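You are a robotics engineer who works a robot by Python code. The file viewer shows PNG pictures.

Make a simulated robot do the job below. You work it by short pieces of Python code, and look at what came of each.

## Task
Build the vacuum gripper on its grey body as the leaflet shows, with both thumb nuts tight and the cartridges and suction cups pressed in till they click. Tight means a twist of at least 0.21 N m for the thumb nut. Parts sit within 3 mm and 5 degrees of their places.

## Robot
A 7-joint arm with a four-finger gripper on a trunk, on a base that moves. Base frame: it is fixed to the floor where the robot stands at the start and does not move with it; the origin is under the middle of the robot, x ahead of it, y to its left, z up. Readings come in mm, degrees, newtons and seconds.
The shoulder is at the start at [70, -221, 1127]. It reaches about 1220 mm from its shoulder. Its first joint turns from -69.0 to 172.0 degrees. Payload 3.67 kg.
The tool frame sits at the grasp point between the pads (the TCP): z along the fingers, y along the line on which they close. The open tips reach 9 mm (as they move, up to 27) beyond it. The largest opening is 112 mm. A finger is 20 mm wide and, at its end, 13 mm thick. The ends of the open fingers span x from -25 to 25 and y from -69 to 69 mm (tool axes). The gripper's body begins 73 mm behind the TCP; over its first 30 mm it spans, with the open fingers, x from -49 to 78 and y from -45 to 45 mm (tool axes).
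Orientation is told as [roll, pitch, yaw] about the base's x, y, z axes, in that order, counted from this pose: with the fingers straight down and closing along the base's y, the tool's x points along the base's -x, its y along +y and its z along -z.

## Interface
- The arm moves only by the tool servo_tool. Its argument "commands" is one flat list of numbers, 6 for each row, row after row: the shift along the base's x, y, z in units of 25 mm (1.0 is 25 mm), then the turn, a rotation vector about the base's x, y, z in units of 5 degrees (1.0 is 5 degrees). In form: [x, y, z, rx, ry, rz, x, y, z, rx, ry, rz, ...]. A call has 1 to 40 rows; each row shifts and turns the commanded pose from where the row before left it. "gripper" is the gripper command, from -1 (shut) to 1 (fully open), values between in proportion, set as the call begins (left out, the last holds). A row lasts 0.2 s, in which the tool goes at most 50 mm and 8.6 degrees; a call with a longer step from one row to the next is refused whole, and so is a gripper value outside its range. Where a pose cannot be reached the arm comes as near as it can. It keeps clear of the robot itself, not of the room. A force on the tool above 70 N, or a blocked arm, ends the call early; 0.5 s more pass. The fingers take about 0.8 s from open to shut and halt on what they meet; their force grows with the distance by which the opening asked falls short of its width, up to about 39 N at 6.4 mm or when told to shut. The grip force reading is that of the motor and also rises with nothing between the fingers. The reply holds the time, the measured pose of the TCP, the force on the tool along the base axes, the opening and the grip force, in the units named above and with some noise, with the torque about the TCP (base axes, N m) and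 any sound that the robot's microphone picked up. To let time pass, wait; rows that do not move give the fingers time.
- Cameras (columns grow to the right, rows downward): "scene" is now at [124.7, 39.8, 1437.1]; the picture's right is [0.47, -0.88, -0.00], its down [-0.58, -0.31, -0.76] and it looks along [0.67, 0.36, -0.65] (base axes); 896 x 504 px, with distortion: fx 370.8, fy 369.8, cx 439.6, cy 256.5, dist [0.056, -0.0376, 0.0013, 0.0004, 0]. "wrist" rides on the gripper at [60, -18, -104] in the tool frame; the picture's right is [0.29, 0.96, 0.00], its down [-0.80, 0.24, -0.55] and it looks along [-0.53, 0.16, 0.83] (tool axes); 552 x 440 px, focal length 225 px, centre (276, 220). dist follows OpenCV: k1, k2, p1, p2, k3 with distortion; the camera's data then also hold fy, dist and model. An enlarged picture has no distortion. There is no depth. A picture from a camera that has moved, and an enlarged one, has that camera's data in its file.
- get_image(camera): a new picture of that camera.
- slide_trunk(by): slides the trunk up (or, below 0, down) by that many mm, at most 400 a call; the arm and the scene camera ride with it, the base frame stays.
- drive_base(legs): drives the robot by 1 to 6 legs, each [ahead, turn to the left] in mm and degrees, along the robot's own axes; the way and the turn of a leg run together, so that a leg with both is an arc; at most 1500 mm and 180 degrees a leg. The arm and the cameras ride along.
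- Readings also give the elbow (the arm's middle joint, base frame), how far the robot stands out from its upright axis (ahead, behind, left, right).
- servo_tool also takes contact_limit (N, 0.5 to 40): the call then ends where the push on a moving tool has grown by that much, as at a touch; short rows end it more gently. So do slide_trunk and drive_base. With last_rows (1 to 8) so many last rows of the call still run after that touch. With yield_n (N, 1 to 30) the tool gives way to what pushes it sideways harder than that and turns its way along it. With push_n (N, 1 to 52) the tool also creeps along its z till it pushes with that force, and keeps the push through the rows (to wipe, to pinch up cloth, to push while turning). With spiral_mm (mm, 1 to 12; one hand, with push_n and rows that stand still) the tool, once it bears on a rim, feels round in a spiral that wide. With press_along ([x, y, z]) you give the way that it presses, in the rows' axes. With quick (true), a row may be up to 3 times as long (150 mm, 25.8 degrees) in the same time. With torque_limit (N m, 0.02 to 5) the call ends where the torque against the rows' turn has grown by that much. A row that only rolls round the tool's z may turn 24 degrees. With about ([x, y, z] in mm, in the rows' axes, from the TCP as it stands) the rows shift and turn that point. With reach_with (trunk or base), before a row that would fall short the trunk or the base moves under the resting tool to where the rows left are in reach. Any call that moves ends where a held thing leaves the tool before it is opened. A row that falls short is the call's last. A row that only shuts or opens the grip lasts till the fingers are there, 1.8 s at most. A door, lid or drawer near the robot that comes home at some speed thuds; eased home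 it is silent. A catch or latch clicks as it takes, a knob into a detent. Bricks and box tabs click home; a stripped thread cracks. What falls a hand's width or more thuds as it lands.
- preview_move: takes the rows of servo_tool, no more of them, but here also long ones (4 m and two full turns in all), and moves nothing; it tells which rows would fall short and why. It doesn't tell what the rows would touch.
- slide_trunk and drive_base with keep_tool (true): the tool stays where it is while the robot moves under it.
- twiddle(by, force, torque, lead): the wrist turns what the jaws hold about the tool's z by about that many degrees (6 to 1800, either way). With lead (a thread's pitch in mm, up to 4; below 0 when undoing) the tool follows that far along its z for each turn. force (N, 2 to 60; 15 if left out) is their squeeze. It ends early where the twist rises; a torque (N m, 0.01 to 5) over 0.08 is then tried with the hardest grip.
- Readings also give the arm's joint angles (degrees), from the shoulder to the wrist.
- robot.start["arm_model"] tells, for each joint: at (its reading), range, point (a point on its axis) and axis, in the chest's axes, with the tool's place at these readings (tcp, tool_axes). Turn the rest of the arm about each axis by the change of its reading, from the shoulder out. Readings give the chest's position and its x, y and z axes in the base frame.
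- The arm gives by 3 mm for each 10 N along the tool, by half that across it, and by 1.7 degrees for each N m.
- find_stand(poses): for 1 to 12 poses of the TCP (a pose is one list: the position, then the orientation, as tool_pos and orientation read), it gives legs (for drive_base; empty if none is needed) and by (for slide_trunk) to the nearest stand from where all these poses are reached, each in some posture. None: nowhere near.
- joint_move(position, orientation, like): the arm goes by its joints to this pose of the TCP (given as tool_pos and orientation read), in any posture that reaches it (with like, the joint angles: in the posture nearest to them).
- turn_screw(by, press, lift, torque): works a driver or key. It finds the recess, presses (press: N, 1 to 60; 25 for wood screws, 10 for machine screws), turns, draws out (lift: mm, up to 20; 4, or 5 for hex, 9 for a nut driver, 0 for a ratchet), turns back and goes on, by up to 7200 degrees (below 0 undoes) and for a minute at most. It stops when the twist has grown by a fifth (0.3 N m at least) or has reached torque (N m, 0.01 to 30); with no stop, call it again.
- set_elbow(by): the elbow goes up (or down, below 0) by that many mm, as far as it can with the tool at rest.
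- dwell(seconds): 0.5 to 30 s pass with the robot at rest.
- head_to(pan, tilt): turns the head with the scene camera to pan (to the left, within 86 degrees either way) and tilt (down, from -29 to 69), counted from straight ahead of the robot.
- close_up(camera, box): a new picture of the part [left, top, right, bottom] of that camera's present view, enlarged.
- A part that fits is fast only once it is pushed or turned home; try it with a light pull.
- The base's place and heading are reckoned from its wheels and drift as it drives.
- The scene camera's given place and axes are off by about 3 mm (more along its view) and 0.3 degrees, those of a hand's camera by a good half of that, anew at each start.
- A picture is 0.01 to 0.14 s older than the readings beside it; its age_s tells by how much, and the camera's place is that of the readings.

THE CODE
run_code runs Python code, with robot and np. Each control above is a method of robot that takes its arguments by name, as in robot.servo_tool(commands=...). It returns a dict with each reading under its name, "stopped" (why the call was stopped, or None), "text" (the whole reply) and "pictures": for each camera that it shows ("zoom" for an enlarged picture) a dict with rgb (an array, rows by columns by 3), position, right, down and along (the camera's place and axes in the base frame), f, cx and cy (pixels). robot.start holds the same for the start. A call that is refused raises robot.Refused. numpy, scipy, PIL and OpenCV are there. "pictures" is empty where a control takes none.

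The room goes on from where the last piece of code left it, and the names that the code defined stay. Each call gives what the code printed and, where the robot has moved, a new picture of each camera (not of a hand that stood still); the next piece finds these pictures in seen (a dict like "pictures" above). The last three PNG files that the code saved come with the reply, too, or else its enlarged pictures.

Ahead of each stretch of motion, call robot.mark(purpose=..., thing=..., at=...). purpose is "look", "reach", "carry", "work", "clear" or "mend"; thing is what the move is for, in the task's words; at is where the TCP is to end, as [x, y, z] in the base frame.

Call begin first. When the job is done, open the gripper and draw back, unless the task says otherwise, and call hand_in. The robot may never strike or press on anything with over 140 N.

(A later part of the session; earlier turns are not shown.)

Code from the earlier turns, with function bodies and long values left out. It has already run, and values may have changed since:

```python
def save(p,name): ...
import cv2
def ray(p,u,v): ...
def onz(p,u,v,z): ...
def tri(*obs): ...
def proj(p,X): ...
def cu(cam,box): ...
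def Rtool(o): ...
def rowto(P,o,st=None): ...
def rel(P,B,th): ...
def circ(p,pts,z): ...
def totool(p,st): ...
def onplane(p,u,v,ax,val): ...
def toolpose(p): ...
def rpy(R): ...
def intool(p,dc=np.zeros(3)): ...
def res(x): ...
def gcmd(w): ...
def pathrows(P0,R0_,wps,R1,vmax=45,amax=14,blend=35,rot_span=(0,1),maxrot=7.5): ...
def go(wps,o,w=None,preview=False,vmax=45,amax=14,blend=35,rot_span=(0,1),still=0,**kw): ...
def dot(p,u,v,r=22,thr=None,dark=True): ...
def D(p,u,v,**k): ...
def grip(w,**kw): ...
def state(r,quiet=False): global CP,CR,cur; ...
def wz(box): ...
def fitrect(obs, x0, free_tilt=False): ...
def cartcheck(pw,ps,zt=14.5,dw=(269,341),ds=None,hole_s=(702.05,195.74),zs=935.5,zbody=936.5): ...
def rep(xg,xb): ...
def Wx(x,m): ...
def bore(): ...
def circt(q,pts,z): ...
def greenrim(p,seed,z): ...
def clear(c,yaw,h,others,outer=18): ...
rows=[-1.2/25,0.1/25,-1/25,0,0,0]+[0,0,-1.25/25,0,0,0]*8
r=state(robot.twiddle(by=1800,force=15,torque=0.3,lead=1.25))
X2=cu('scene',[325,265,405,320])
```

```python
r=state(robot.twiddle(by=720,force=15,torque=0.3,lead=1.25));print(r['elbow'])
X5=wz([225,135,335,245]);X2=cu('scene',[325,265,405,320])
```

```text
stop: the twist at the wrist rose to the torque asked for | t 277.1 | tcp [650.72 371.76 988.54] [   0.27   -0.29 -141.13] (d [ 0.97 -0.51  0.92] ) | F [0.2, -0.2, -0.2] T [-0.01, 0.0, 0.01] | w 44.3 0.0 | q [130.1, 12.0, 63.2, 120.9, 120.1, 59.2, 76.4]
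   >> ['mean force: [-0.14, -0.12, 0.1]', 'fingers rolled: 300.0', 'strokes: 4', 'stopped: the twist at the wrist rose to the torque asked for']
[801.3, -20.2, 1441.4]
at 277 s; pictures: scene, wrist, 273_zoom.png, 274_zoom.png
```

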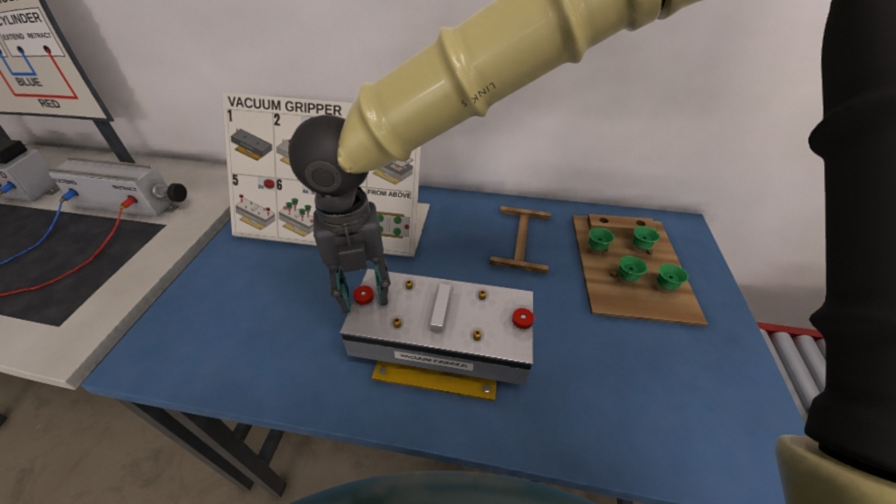

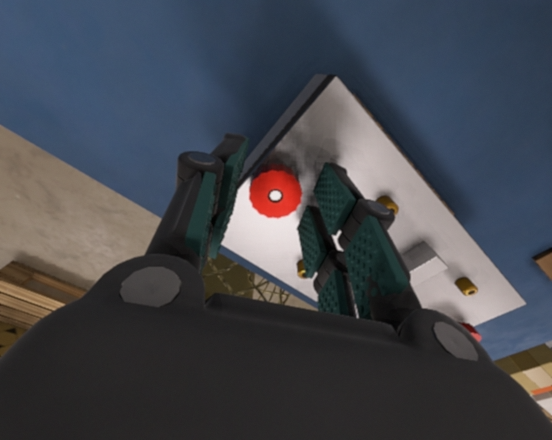

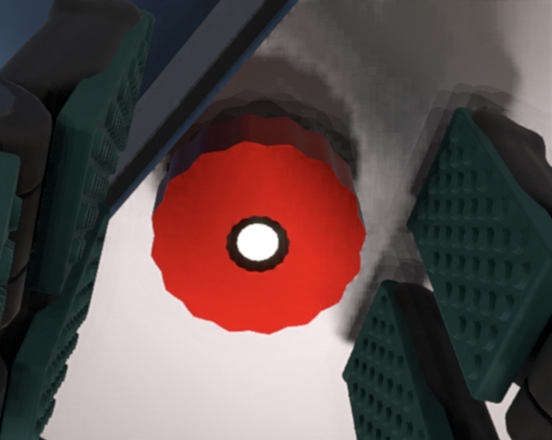

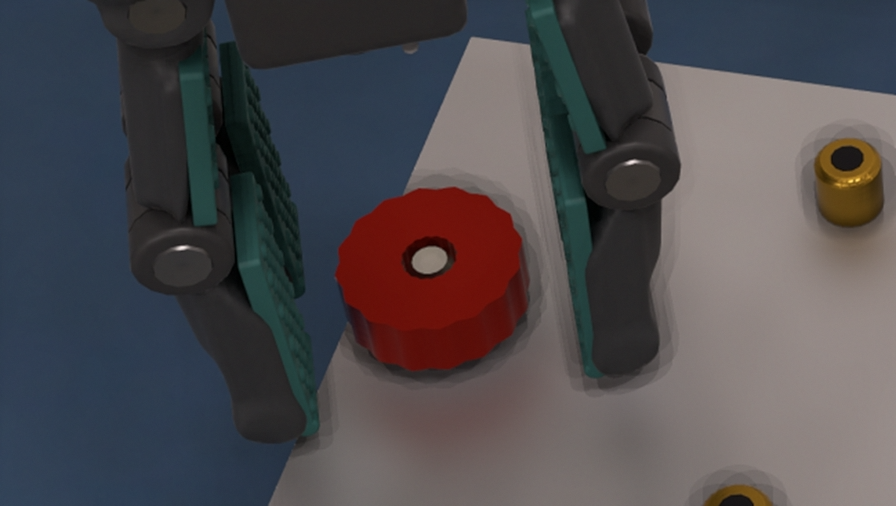

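```python
C1=cu('scene',[580,222,660,267]);save(C1,'cups.png')
wp=[[CP[0],CP[1],1050],[1036.2,43,1030],[1036.2,43,945]]
go(wp,[0,0,14.5],blend=[30,60],rot_span=(0.06,0.92),preview=True)
robot.mark(purpose="reach",thing="first suction cup",at=[1036.2,43,913])
go(wp,[0,0,14.5],w=66,blend=[30,60],rot_span=(0.06,0.92))
C2=wz([190,90,370,260]);save(C2,'w.png')
```

```text
28 every row is in reach
stop: None | t 283.3 | tcp [1036.13   43.49  943.56] [ 0.29  0.13 14.51] (d [1.33 0.42 0.08] ) | F [-0.1, 0.9, 0.4] T [0.01, -0.02, 0.01] | w 66.3 0.0 | q [111.0, 59.1, 68.0, 106.8, 99.3, 83.2, -124.9]
   >> ["joints allow a turn about the tool's z of: [300.0, -40.0]"]
at 283 s; pictures: scene, wrist, cups.png, w.png
```

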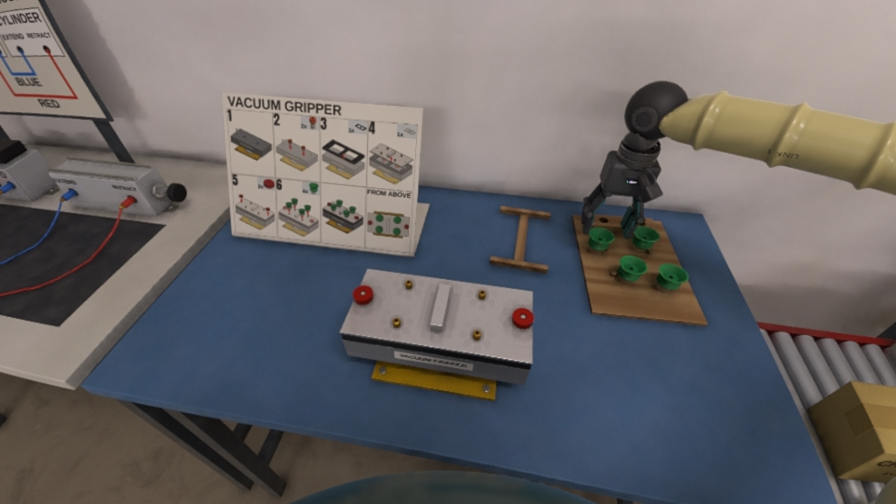

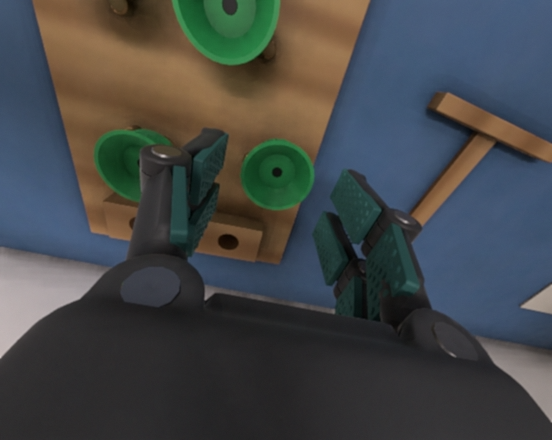

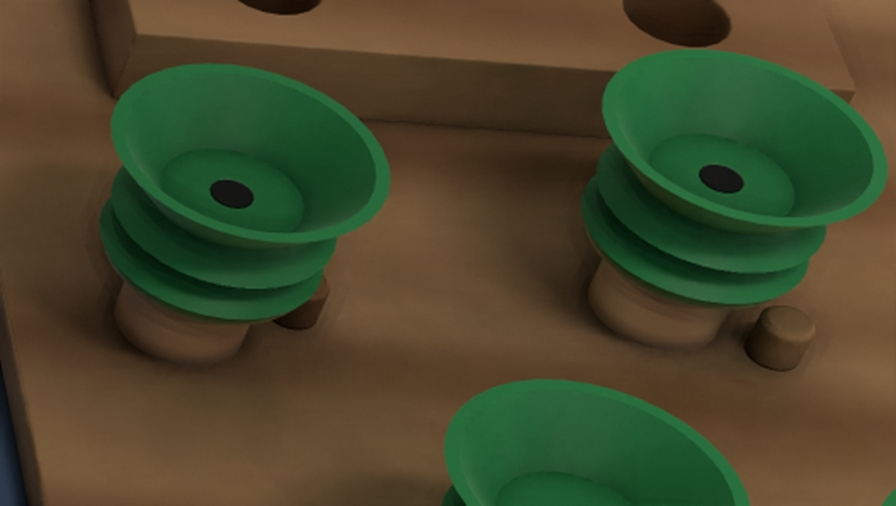

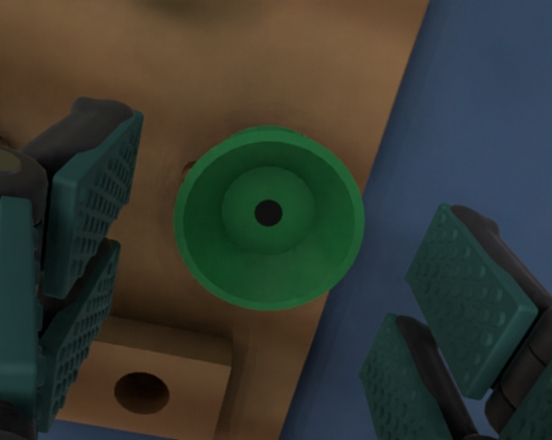

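```python
lip=circ(C2,[(174,218),(365,218),(269,311),(269,127),(200,155),(337,283)],905.5);print('lip',lip,'dot',onz(*D(C2,268,212,r=20),895.8))
ax=circ(C1,[(111,130),(150,73),(215,63),(330,100),(390,175),(345,231),(270,243),(160,205)],905.5);print(ax)
from scipy.optimize import minimize_scalar
for n,pts in dict(r1=[(112,207),(140,250),(200,281),(260,288),(320,272),(336,248)],r2=[(101,232),(130,280),(190,313),(240,320),(300,306),(323,280)],stem=[(116,318),(135,348),(190,365),(232,356),(248,335)]).items():
    s=minimize_scalar(lambda z:np.linalg.norm(circ(C1,pts,z)[0]-ax[0]),bounds=(850,905),method='bounded');print(n,round(s.x,1),round(s.fun,1),circ(C1,pts,s.x)[1])
s=minimize_scalar(lambda z:np.linalg.norm(onz(C1,231,194,z)[:2]-ax[0]),bounds=(850,905),method='bounded');print('dot',s.x,s.fun)
```

```text
lip (array([1033.64,   43.32]), np.float64(50.264496124026216)) dot [1033.59   42.99  895.8 ]
(array([1041.43,   43.11]), np.float64(50.31056504202605))
r1 889.6 0.2 41.42377178646923
r2 881.4 0.5 40.8795759595541
stem 861.4 0.2 24.92352700709667
dot 894.7870241978028 0.18890903012331586
at 283 s; pictures: none, as the robot has not moved
```

```python
go([1035.0,43.8,911],[0,0,14.5],vmax=14,amax=10)
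grip(0)
C3=wz([205,120,355,260]);C4=cu('scene',[565,205,645,260])
```

```text
stop: None | t 284.5 | tcp [1035.41   44.59  912.12] [-0.16  0.16 14.58] (d [ 1.38 -1.19 -1.03] ) | F [-0.6, -0.2, -0.4] T [0.01, -0.01, 0.02] | w 66.3 0.1 | q [109.2, 58.8, 66.5, 107.1, 97.4, 80.8, -124.3]
   >> ["joints allow a turn about the tool's z of: [300.0, -40.0]"]
stop: None | t 285.5 | tcp [1034.95   43.22  911.24] [ 0.03  0.16 14.54] (d [ 0.1  -1.04  1.32] ) | F [-0.2, 0.3, -0.2] T [0.02, 0.02, -0.03] | w 47.9 38.8 | q [109.2, 58.9, 66.5, 107.1, 97.5, 80.8, -124.5]
   >> ['mean force: [-0.03, -0.01, 0.14]', "joints allow a turn about the tool's z of: [300.0, -40.0]"]
at 286 s; pictures: scene, wrist, 286_zoom.png, 287_zoom.png
```

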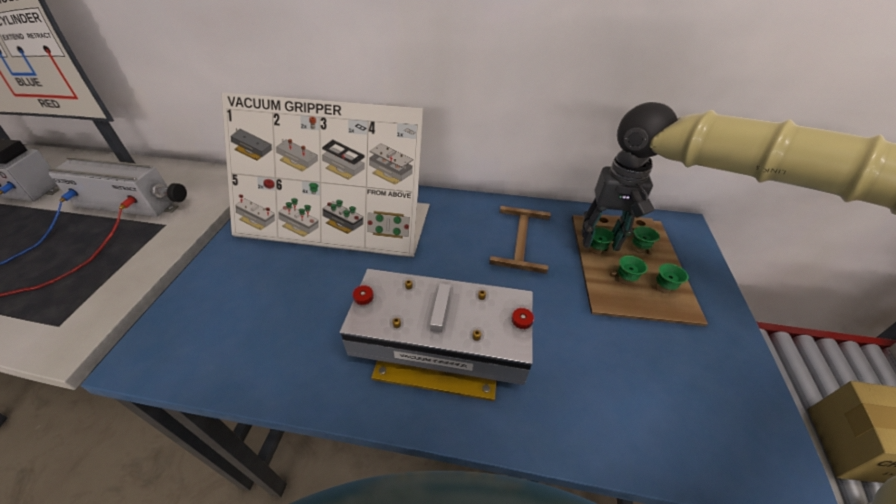

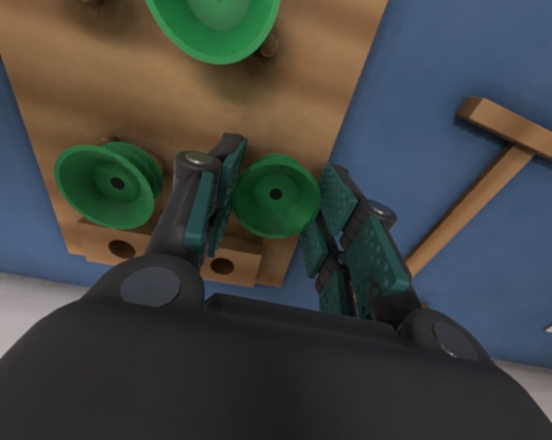

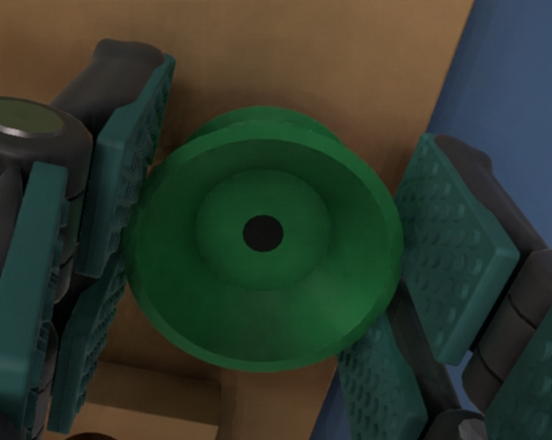

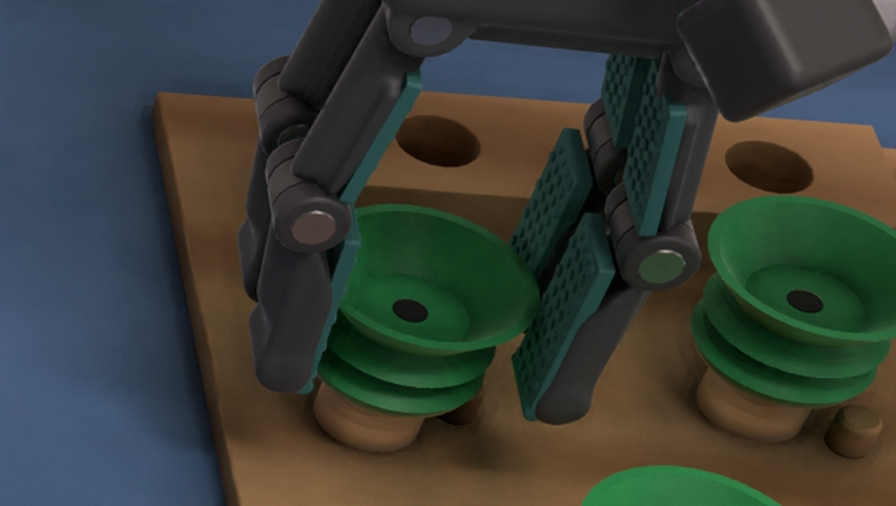

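```python
cupw2=wz([40,120,190,245]);print('cup2',onz(*D(cupw2,*proj(cupw2,onz(seen['wrist'],118,184,895.5)),r=30),895.5))
ct=onplane(intool(C3),*dot(C3,263,233,r=30),2,16.4);print('dot in tool',ct,circt(intool(C3),[(126,250),(403,242),(265,373),(265,124),(170,342),(360,342)],6))
aa=np.array([np.cos(np.radians(14.55)),np.sin(np.radians(14.55)),0]);ll=np.array([-aa[1],aa[0],0])
PC=np.array([681.0,251.9,970.3])
nip={'FL':PC+38*aa+60*ll,'FR':PC+38*aa-60*ll,'NL':PC-38*aa+60*ll,'NR':PC-38*aa-60*ll}
SN=cu('scene',[375,265,505,350])
for k,v in nip.items():
    q=proj(SN,v+[6.6,0.5,-0.9]);print(k,v,q,onz(*D(SN,*q,r=16,thr=55),969.4))
o=[0,0,14.5];tgt=nip['FL']-Rtool(o)@ct;tgt[2]=1036
robot.mark(purpose="carry",thing="first suction cup to the far left nipple",at=[float(tgt[0]),float(tgt[1]),1009])
go([[CP[0],CP[1],1070],[tgt[0],tgt[1],1070],tgt],o,blend=[75,28],vmax=44,amax=12)
C5=wz([205,120,355,260]);C6=cu('scene',[365,235,455,305]);C7=wz([60,0,420,280])
```

```text
cup2 [1075.21  -39.27  895.5 ]
dot in tool [ 0.93 -0.44 16.4 ] (array([0.36, 0.16]), np.float64(49.970149605917115))
FL [702.71 319.52 970.3 ] [258.89 104.47] [710.48 320.31 969.4 ]
FR [732.85 203.37 970.3 ] [696.03 162.82] [739.84 203.14 969.4 ]
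NL [629.15 300.43 970.3 ] [188.54 330.64] [635.99 301.37 969.4 ]
NR [659.29 184.28 970.3 ] [666.82 400.93] [665.4  184.34 969.4 ]
stop: None | t 289.4 | tcp [ 703.78  320.1  1037.99] [-0.4  -0.06 14.53] (d [0.84 0.2  2.41] ) | F [0.2, 0.4, -0.6] T [0.03, 0.02, 0.0] | w 47.9 38.5 | q [118.8, 26.1, 77.6, 122.1, 112.6, 78.0, -79.3]
   >> ["joints allow a turn about the tool's z of: [290.0, -100.0]"]
at 289 s; pictures: scene, wrist, 293_zoom.png, 294_zoom.png, 295_zoom.png
```

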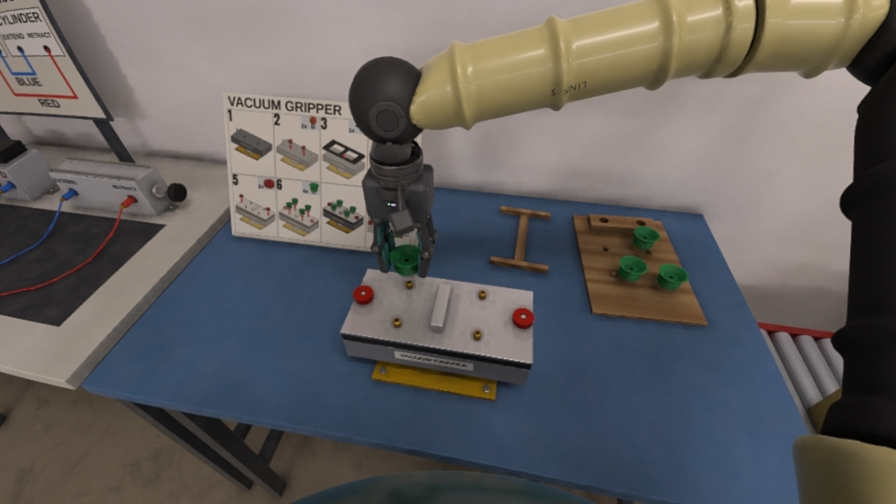

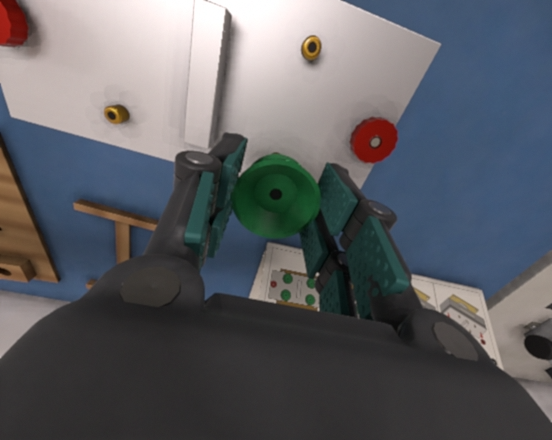

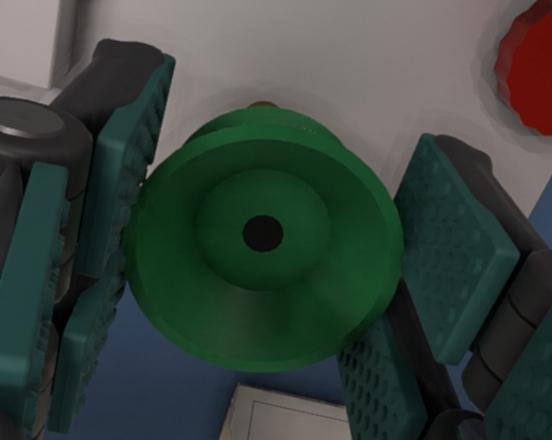

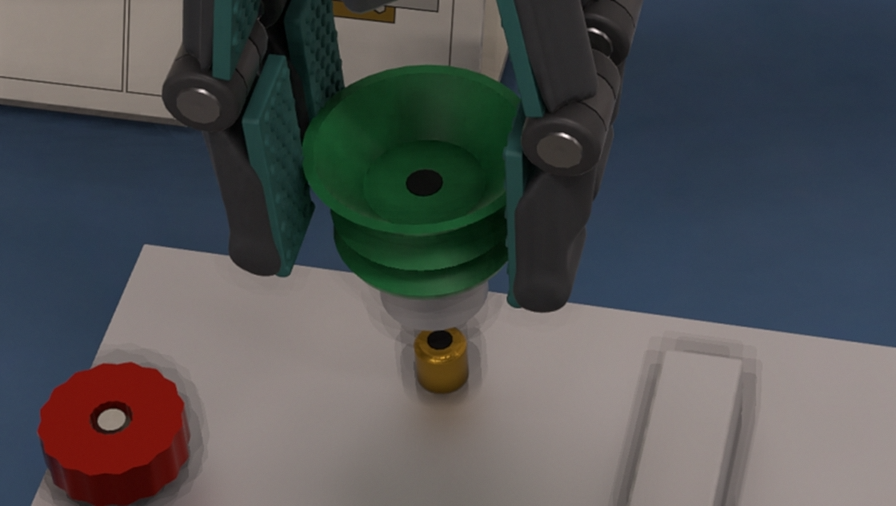

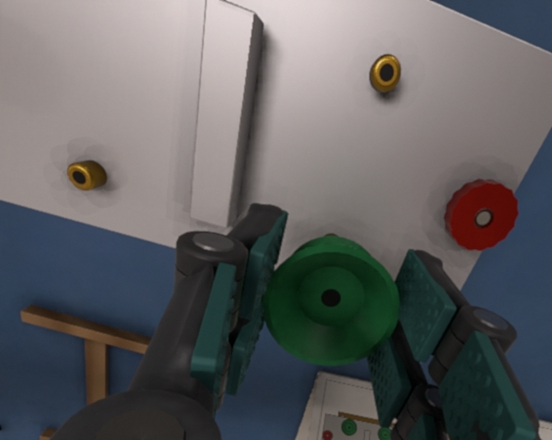

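```python
cupW=CP+CR@onplane(intool(C5),*dot(C5,263,233,r=30),2,16.4);print('cup dot',cupW,'axis bottom',cupW+CR@[0,0,33.6])
C8=wz([400,20,470,80]);qc=proj(C8,onz(seen['wrist'],440.5,43.5,958.3))
ob=[(*D(C7,386,73,r=11,thr=60),(60,-38,12)),(*D(C7,79,177,r=9,thr=60),(-60,38,12)),(C7,484,218,(125,0,14)),(C8,*qc,(140,-65,0))]
x,f,Wp=fitrect(ob,[681,252,958,14.5]);print(x,f,Wp((60,38,12)),'shift',Wp((60,38,12))-(cupW+CR@[0,0,33.6]))
ns=onz(*D(C6,440,340,r=18,thr=55),969.4);cs=onz(*D(C6,424,182,r=26),cupW[2]-0.9);print('scene',ns,cs,ns-cs)
print('lip',circ(C6,[(302,155),(340,88),(420,65),(490,76),(350,217),(420,236),(490,215)],cupW[2]-0.9+10.5),'r2',circ(C6,[(335,240),(370,283),(425,298),(480,285)],cupW[2]-0.9-13.5),'stem',circ(C6,[(381,297),(400,323),(432,331),(470,320),(487,295)],cupW[2]-0.9-33.6))
print(qc)
```

```text
cup dot [ 703.12  319.34 1021.6 ] axis bottom [703.21 319.12 988.  ]
[681.13 250.69 958.68  14.45] [-3.4 -0.   1.3  0.2 -2.8 -2.9  4.9  2.4] [702.95 318.27 970.68] shift [ -0.26  -0.85 -17.32]
scene [710.33 320.14 969.4 ] [ 709.82  320.16 1020.7 ] [  0.51  -0.02 -51.3 ]
lip (array([710.31, 320.08]), np.float64(50.72688280227715)) r2 (array([710.26, 319.55]), np.float64(41.80030565661259)) stem (array([709.22, 319.59]), np.float64(23.66577552984615))
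[312.02 166.16]
at 289 s; pictures: 297_zoom.png
```

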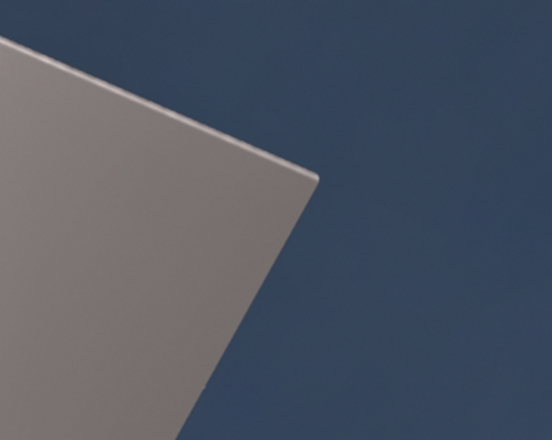

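```python
robot.mark(purpose="work",thing="press first suction cup on its nipple",at=[704,320,1008.5])
rows=[0.2/25,-0.1/25,-4.5/25,0,0,0]+[0,0,-4.5/25,0,0,0]*2+[0,0,-2/25,0,0,0]*10
r=state(robot.servo_tool(commands=rows,contact_limit=6))
C5=wz([205,120,355,260]);C6=cu('scene',[365,235,455,305])
```

```text
stop: stopped in row 7: the force on the tool changed by as much as was asked; the commanded pose now lies on the row's line, as far along as the tool got | t 291.3 | tcp [ 704.17  320.48 1021.23] [-0.38 -0.08 14.51] (d [ 0.46  0.84 -1.25] ) | F [-0.1, 0.3, 1.3] T [-0.01, 0.01, 0.02] | w 47.9 38.5 | q [117.9, 25.8, 76.5, 122.5, 111.1, 76.9, -78.8]
   >> ["joints allow a turn about the tool's z of: [290.0, -100.0]", "stopped in row 7: the force on the tool changed by as much as was asked; the commanded pose now lies on the row's line, as far along as the tool got"]
at 291 s; pictures: scene, wrist, 300_zoom.png, 301_zoom.png
```

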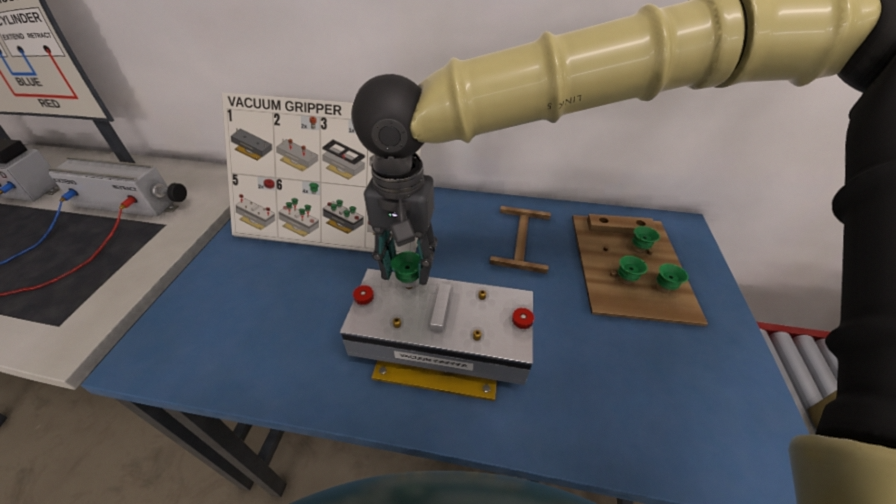

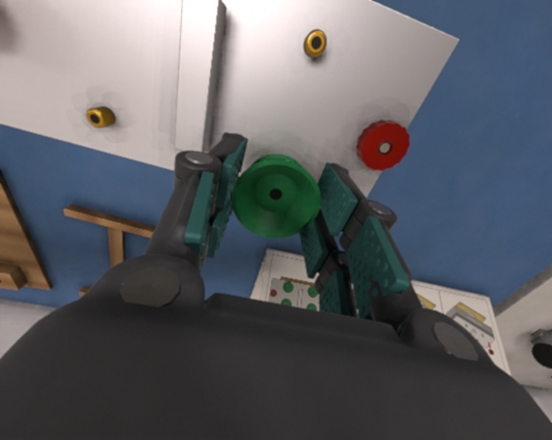

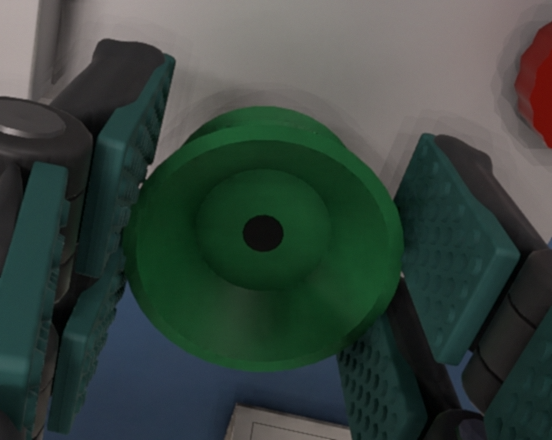

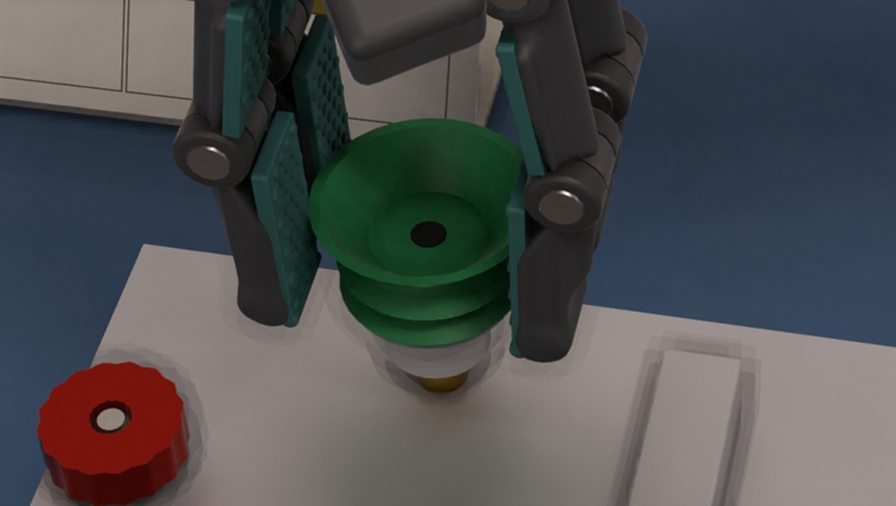

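```python
cupW=CP+CR@onplane(intool(C5),*dot(C5,263,233,r=30),2,16.4);print(cupW)
for z in (1003,1004): print(z,'scene nipple - cup',ns-onz(*D(C6,428,234,r=26),z))
C7=wz([60,0,420,280]);C9=cu('scene',[394,272,424,296])
ob=[(*D(C7,*proj(C7,onz(seen['wrist'],316,42.5,970.3)),r=11,thr=60),(60,-38,12)),(*D(C7,*proj(C7,onz(seen['wrist'],94.5,118.5,970.3)),r=9,thr=60),(-60,38,12)),(C7,*dot(C7,*proj(C7,onz(seen['wrist'],384.5,148,972.3)),r=12,dark=False) ,(125,0,14))]
print([o[1:3] for o in ob])
x,f,Wp=fitrect(ob,[681,252,958,14.5]);print(x,f,Wp((60,38,12)),'shift',Wp((60,38,12))-(cupW+CR@[0,0,33.6]))
```

```text
[ 703.44  319.73 1004.83]
1003 scene nipple - cup [ -0.95  -0.85 -33.6 ]
1004 scene nipple - cup [ -0.14  -0.35 -34.6 ]
[(np.float64(392.5687203791469), np.float64(65.13270142180095)), (np.float64(53.01538461538462), np.float64(181.9)), (np.float64(497.70212765957444), np.float64(226.09574468085106))]
[680.72 250.92 959.24  14.35] [-1.2  0.7  0.1 -0.7  1.3 -0.1] [702.66 318.47 971.24] shift [-0.88 -1.05  0.01]
at 291 s; pictures: 303_zoom.png, 304_zoom.png
```

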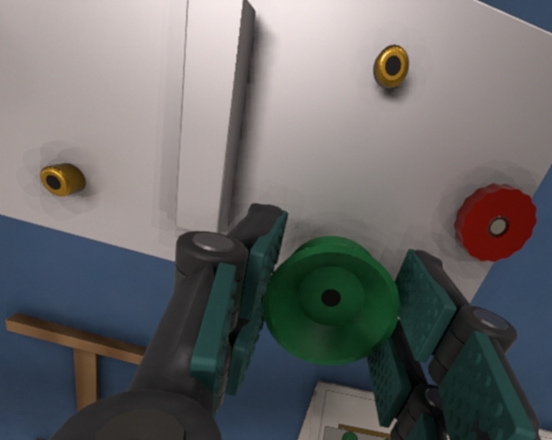

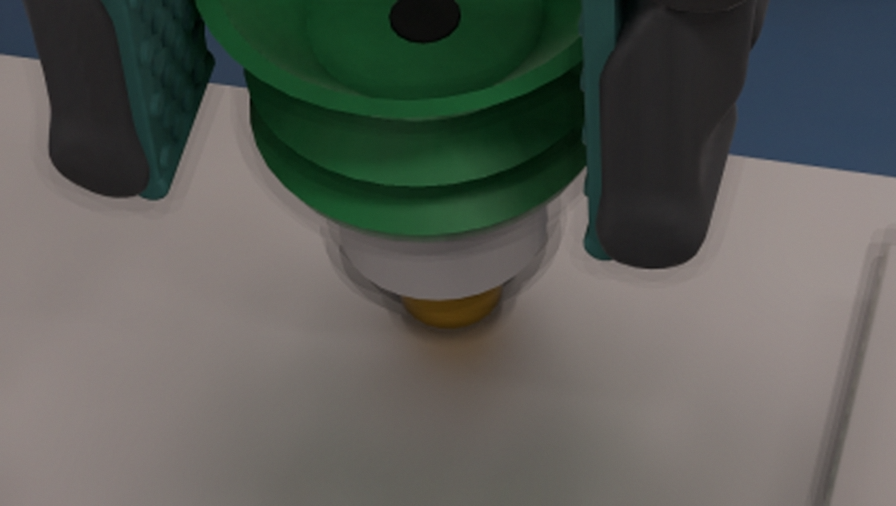

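```python
rows=[-0.9/25,-0.95/25,0,0,0,0]+[0,0,-1.5/25,0,0,0]*10
r=state(robot.servo_tool(commands=rows,contact_limit=6))
C6=cu('scene',[365,235,455,305])
```

```text
stop: stopped in row 11: the force on the tool changed by as much as was asked; the commanded pose now lies on the row's line, as far along as the tool got | t 294.0 | tcp [ 703.79  319.18 1010.49] [-0.25 -0.18 14.52] (d [ 0.62  0.64 -0.58] ) | F [-2.2, 1.1, -0.3] T [0.11, -0.04, 0.02] | w 47.9 39.0 | q [117.4, 25.8, 75.9, 123.1, 110.1, 76.1, -78.3]
   >> ["joints allow a turn about the tool's z of: [290.0, -100.0]", 'heard: snap', "stopped in row 11: the force on the tool changed by as much as was asked; the commanded pose now lies on the row's line, as far along as the tool got"]
at 294 s; pictures: scene, wrist, 307_zoom.png
```

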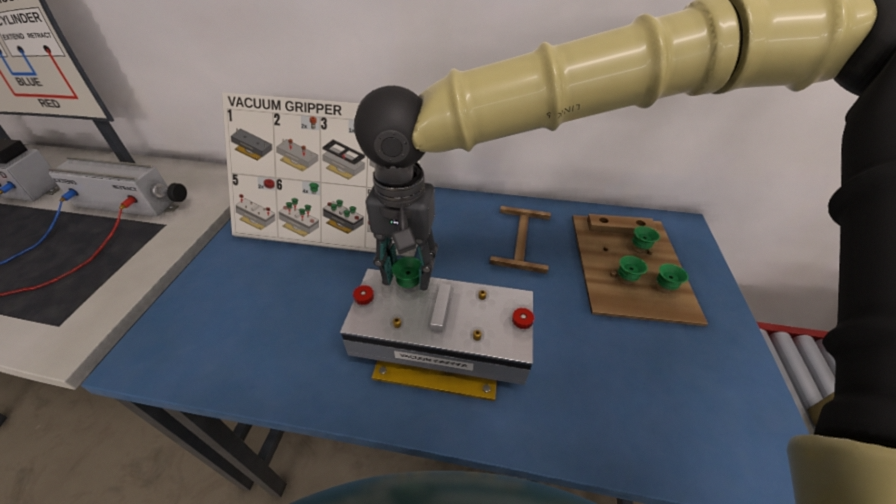

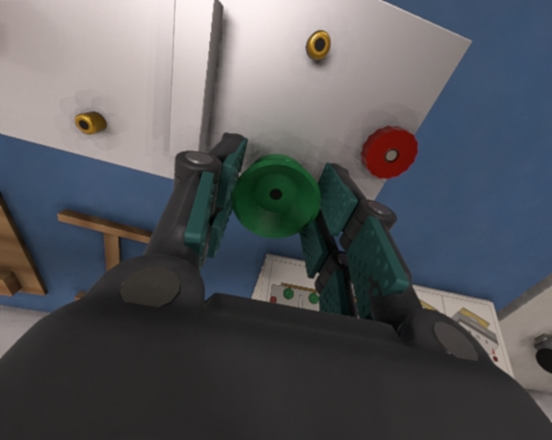

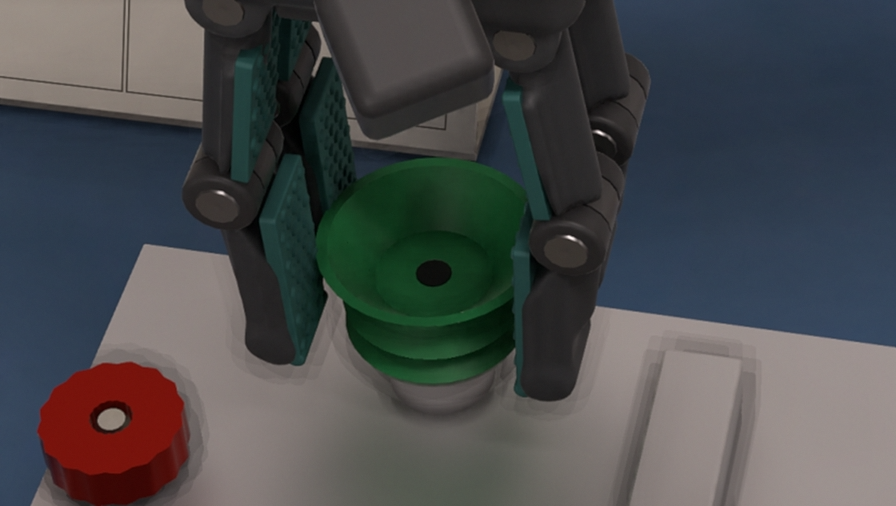

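```python
r=state(robot.servo_tool(commands=[0,0,-2/25,0,0,0]*4,contact_limit=20))
zs=CP[2];Fz=r['force'][2]
up=max(Fz,0)*0.42+3.0
r=state(robot.servo_tool(commands=[0,0,up/5/25,0,0,0]*5+[0]*12))
print(zs,CP[2]);C6=cu('scene',[365,235,455,305])
```

```text
stop: None | t 295.0 | tcp [ 703.83  319.25 1010.5 ] [-0.3  -0.19 14.61] (d [ 0.53  0.69 -0.59] ) | F [-2.9, -4.1, 18.2] T [0.0, -0.01, 0.06] | w 47.9 38.9 | q [117.3, 25.7, 75.8, 122.9, 110.0, 76.1, -78.4]
   >> ["joints allow a turn about the tool's z of: [290.0, -100.0]"]
stop: None | t 296.5 | tcp [ 703.69  320.29 1009.74] [-0.27 -0.07 14.63] (d [ 1.01 -1.39  0.93] ) | F [-4.4, -0.3, -7.9] T [0.1, 0.01, 0.07] | w 47.9 38.3 | q [117.4, 25.8, 75.8, 123.1, 110.2, 76.1, -78.5]
   >> ['mean force: [-4.66, -0.01, -7.87]', "joints allow a turn about the tool's z of: [290.0, -100.0]"]
1010.4960887275081 1009.7365187077708
at 297 s; pictures: scene, wrist, 313_zoom.png
```

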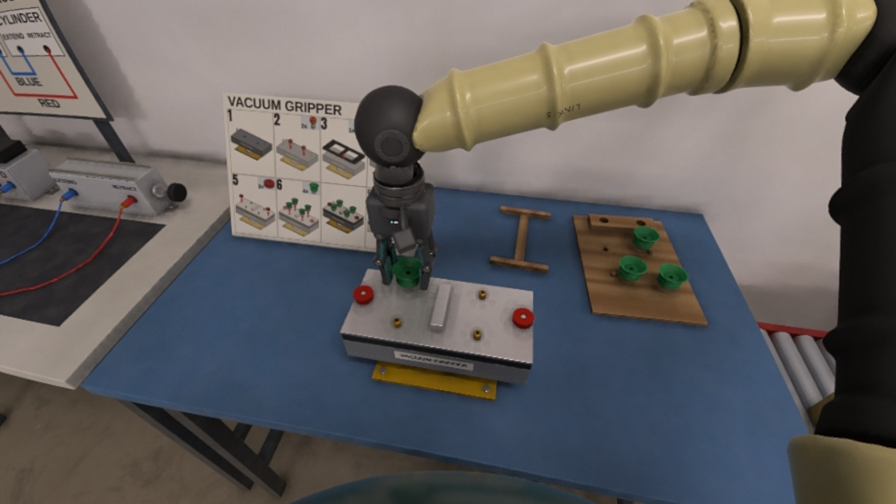

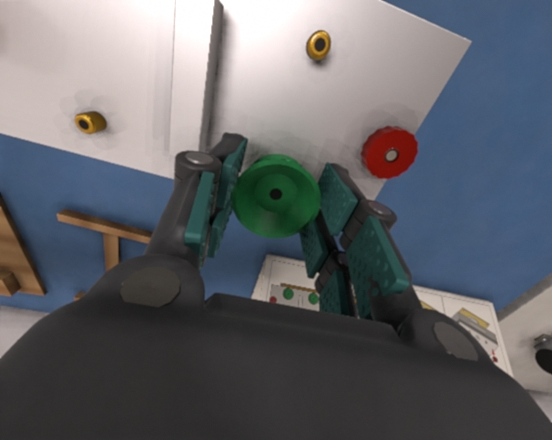

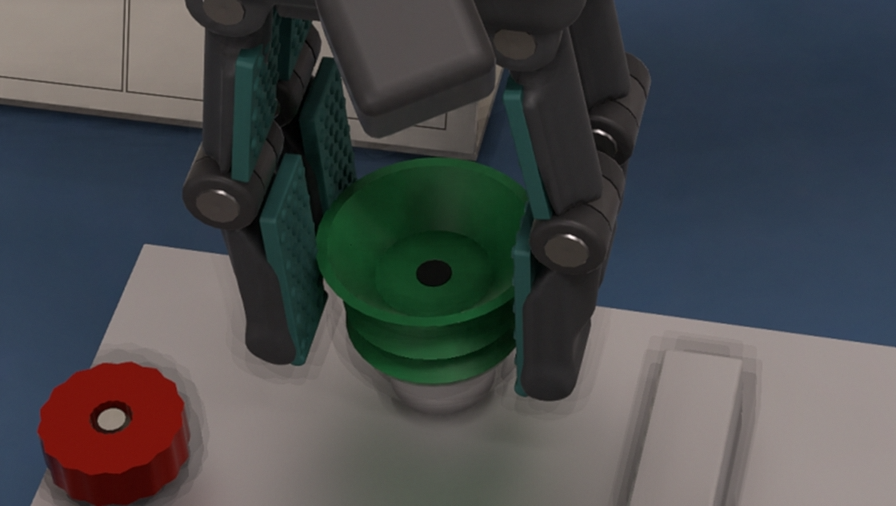

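```python
def fetch(name,xy,yaw,w=66,top=1075):
    o=[0,0,yaw];off=Rtool(o)@np.array([1.0,-0.3,0])
    t=np.r_[xy,0]-off
    robot.mark(purpose="reach",thing=name,at=[float(t[0]),float(t[1]),911])
    go([[CP[0],CP[1],top],[t[0],t[1],1045],[t[0],t[1],943]],o,w=w,blend=[28,65],rot_span=(0.1,0.9))
    p=wz([190,90,370,260]);c=onz(*D(p,*proj(p,np.r_[xy,895.3]),r=24),895.3);print('cup at',c)
    assert np.linalg.norm(c[:2]-xy)<5
    t=c-off;t[2]=911
    return t,o,p
robot.mark(purpose="clear",thing="first suction cup",at=[703.7,319.5,1060])
grip(66)
t,o,p=fetch("second suction cup",np.array([1076.3,-40.0]),14.5)
go(t,o,vmax=14,amax=10)
grip(0)
C3=wz([205,120,355,260]);C4=cu('scene',[605,205,685,260])
```

```text
stop: None | t 297.9 | tcp [ 703.9   320.11 1009.6 ] [-0.21 -0.08 14.62] (d [ 0.99 -1.42  0.81] ) | F [0.1, 0.8, 0.0] T [0.02, -0.01, -0.02] | w 65.9 0.1 | q [117.4, 25.8, 75.8, 123.1, 110.1, 76.0, -78.5]
   >> ['mean force: [-0.64, 0.53, 0.07]', "joints allow a turn about the tool's z of: [290.0, -100.0]"]
stop: None | t 302.2 | tcp [1077.24  -39.48  947.3 ] [ 0.08 -0.07 14.13] (d [ 0.53 -0.03  0.61] ) | F [-0.7, 0.0, -0.7] T [0.03, 0.0, 0.01] | w 65.9 0.0 | q [112.6, 65.1, 66.3, 103.2, 98.4, 84.9, -133.8]
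   >> ["joints allow a turn about the tool's z of: [300.0, -30.0]"]
cup at [1077.75  -40.85  895.3 ]
stop: None | t 303.3 | tcp [1078.67  -40.87  909.5 ] [ 0.13  0.2  14.6 ] (d [-0.15 -1.05  1.39] ) | F [-0.5, 0.6, -0.4] T [-0.03, 0.01, 0.02] | w 65.9 0.0 | q [110.4, 65.0, 64.8, 103.0, 96.9, 81.8, -134.5]
   >> ["joints allow a turn about the tool's z of: [300.0, -30.0]"]
stop: None | t 304.7 | tcp [1078.25  -40.96  910.  ] [-0.28  0.01 14.6 ] (d [-0.3  -0.48 -0.6 ] ) | F [-0.4, -0.4, 0.3] T [0.01, -0.02, 0.02] | w 46.3 38.9 | q [110.6, 64.9, 64.7, 103.1, 96.7, 82.0, -134.3]
   >> ['mean force: [0.04, -0.04, -0.02]', "joints allow a turn about the tool's z of: [300.0, -30.0]"]
at 305 s; pictures: scene, wrist, 319_zoom.png, 324_zoom.png, 325_zoom.png
```

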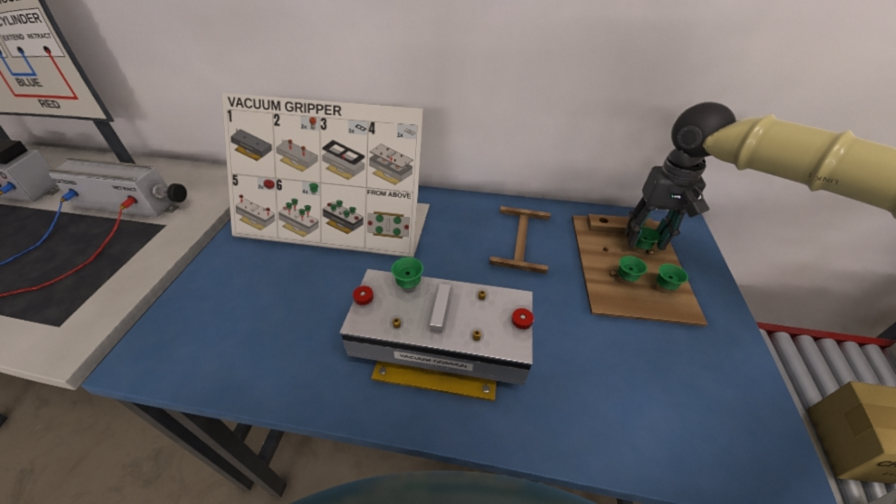

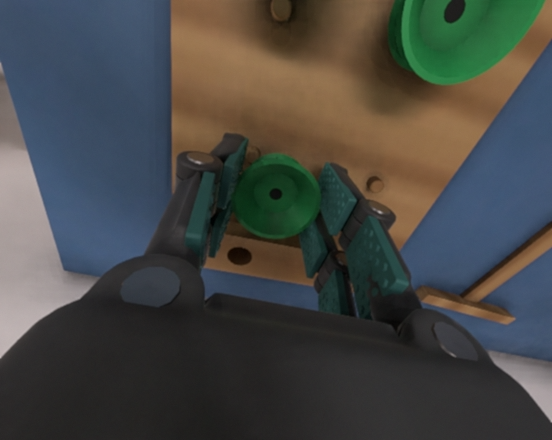

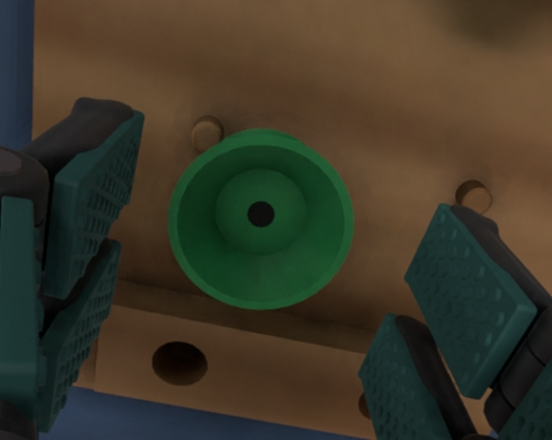

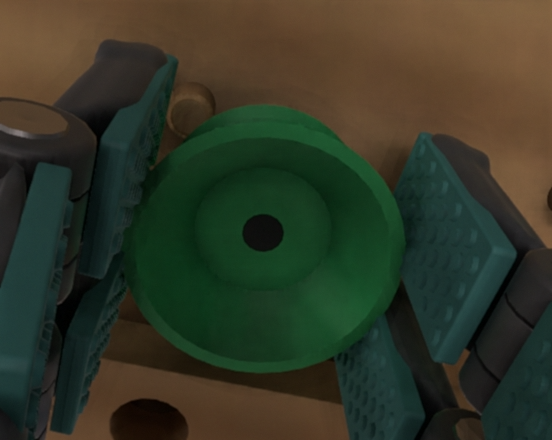

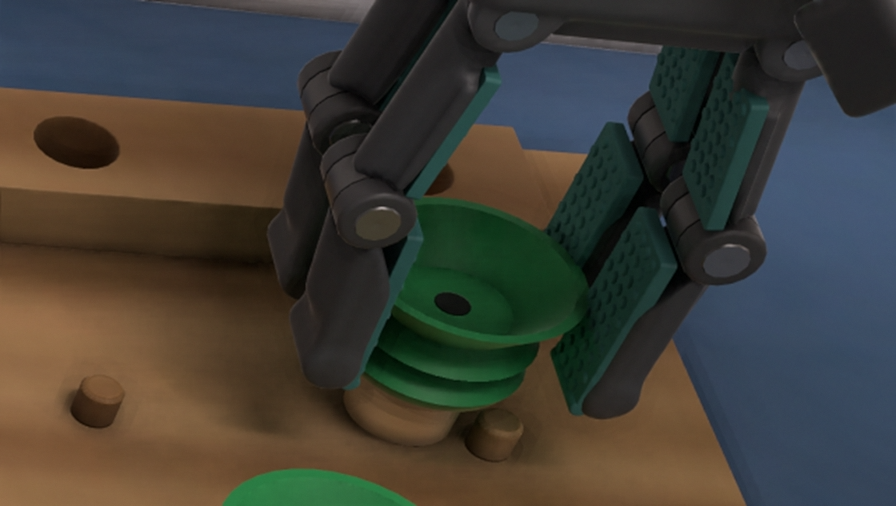

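```python
nipS={'FL':np.array([710.41,320.22]),'FR':np.array([739.84,203.14]),'NL':np.array([635.99,301.37]),'NR':np.array([665.4,184.34])}
nipM={'FL':(60,38),'FR':(-60,38),'NL':(60,-38),'NR':(-60,-38)}
PC=np.array([681.2,251.5,970.3]);nip={k:PC+m[0]*ll+m[1]*aa for k,m in nipM.items()}
def carry(name,k,zt,yaw=14.5,top=1070):
    p=wz([205,120,355,260]);ct=onplane(intool(p),*dot(p,263,233,r=32),2,zt);print('dot in tool',ct)
    o=[0,0,yaw];tgt=nip[k]-Rtool(o)@ct;tgt[2]=970.3+33.6+zt+6.5
    robot.mark(purpose="carry",thing=name,at=[float(tgt[0]),float(tgt[1]),1009])
    go([[CP[0],CP[1],top],[tgt[0],tgt[1],top],tgt],o,blend=[75,28],vmax=44,amax=12,rot_span=(0.15,0.88))
def measure(k,zt,wfeat,sref):
    pw=wz([205,120,355,260]);cupW=CP+CR@onplane(intool(pw),*dot(pw,263,233,r=32),2,zt);bot=cupW+CR@[0,0,33.6]
    ob=[]
    for kind,m in wfeat:
        X=PC+m[0]*ll+m[1]*aa+[0,0,m[2]-12];q=proj(dict(wz([0,0,552,440])),X)
        full=robot.get_image(camera='wrist')['pictures']['wrist'];u,v=proj(full,X)
        if not(12<u<540 and 12<v<428): print('out',m);continue
        p=wz([max(u-50,0),max(v-40,0),min(u+50,552),min(v+40,440)]);q=proj(p,X)
        g=p['rgb'].max(2).astype(float);g=cv2.GaussianBlur(g,(0,0),4)
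        u0,v0=int(q[0]),int(q[1]);w=g[max(v0-16,0):v0+17,max(u0-16,0):u0+17]
        j,i=np.unravel_index(w.argmin() if kind!='stud' else w.argmax(),w.shape);i+=max(u0-16,0);j+=max(v0-16,0)
        d=dot(p,i,j,r=34,thr=60 if kind=='nip' else None,dark=kind!='stud');ob.append((p,*d,m));print(kind,m,np.round(np.array(d)-q,1))
    x,f,Wp=fitrect(ob,[681,252,958,14.5]);sw=Wp((*nipM[k],12))-bot;print('wrist fit',x,f,'shift',sw)
    u,v=proj(seen['scene'] if False else robot.get_image(camera='scene')['pictures']['scene'],np.r_[nipS[k],990])
    ps=cu('scene',[u-75,v-35,u+75,v+55])
    q=proj(ps,np.r_[nipS[sref],969.4]);corr=onz(*D(ps,*q,r=14,thr=55),969.4)[:2]-nipS[sref] if sref else np.zeros(2)
    q=proj(ps,np.r_[nipS[k]+corr-sw[:2],cupW[2]-1.7]);cs=onz(*D(ps,*q,r=18),cupW[2]-1.7)
    print('scene corr',corr,'shift',nipS[k]+corr-cs[:2])
    save(pw,'w.png');save(ps,'sc.png')
    return sw,nipS[k]+corr-cs[:2]
zt=15.0
carry("second suction cup to the far right nipple",'FR',zt)
```

```text
dot in tool [ 1.73 -0.71 15.  ]
stop: None | t 308.5 | tcp [ 734.12  203.51 1026.8 ] [ 0.49 -0.17 14.69] (d [ 0.35 -0.42  0.6 ] ) | F [-0.7, 0.6, -1.2] T [0.03, 0.01, 0.01] | w 46.3 39.0 | q [120.2, 41.1, 74.8, 131.8, 110.3, 79.0, -84.4]
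   >> ["joints allow a turn about the tool's z of: [300.0, -90.0]"]
at 309 s; pictures: scene, wrist, 327_zoom.png
```

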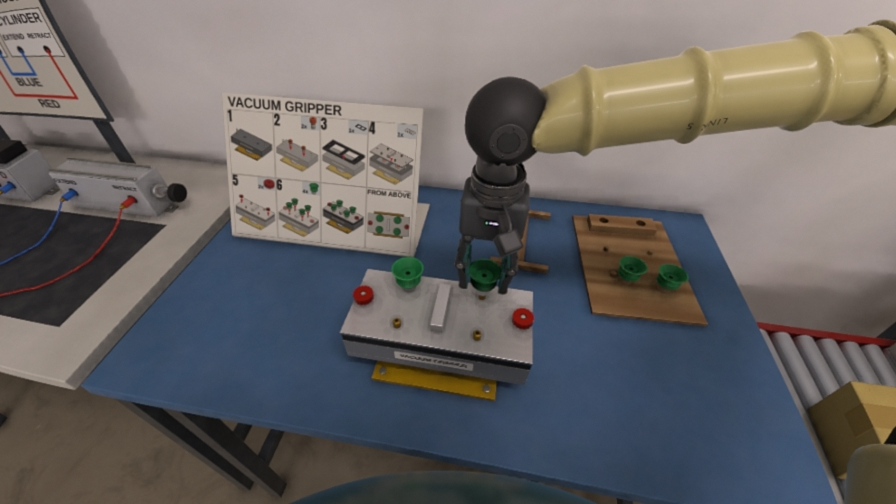

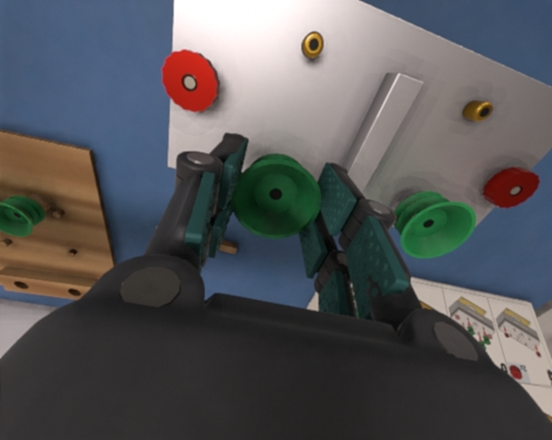

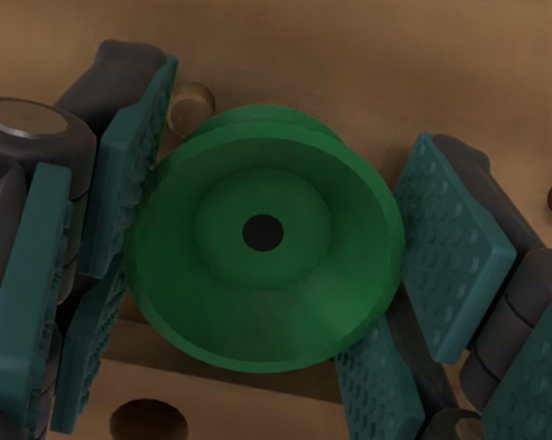

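```python
zt=16.2
sw,ss=measure('FR',zt,[('nip',(-60,-38,12)),('nip',(60,-38,12)),('stud',(-125,0,14)),('stud',(125,0,14)),('cup',(60,38,34.8))],'NR')
```

```text
nip (-60, -38, 12) [-3.4 -0.8]
nip (60, -38, 12) [-0.6 -2.8]
stud (-125, 0, 14) [-0.7 -5.8]
stud (125, 0, 14) [1.3 3.1]
cup (60, 38, 34.8) [-1.4 -2.7]
wrist fit [681.11 251.23 958.36  14.49] [ 2.  -2.   0.2  1.3 -1.2  1.8 -1.7 -2.8  0.3  1.6] shift [-0.4  -0.51 -6.64]
scene corr [0.11 0.05] shift [-0.56 -0.58]
at 309 s; pictures: w.png, sc.png
```

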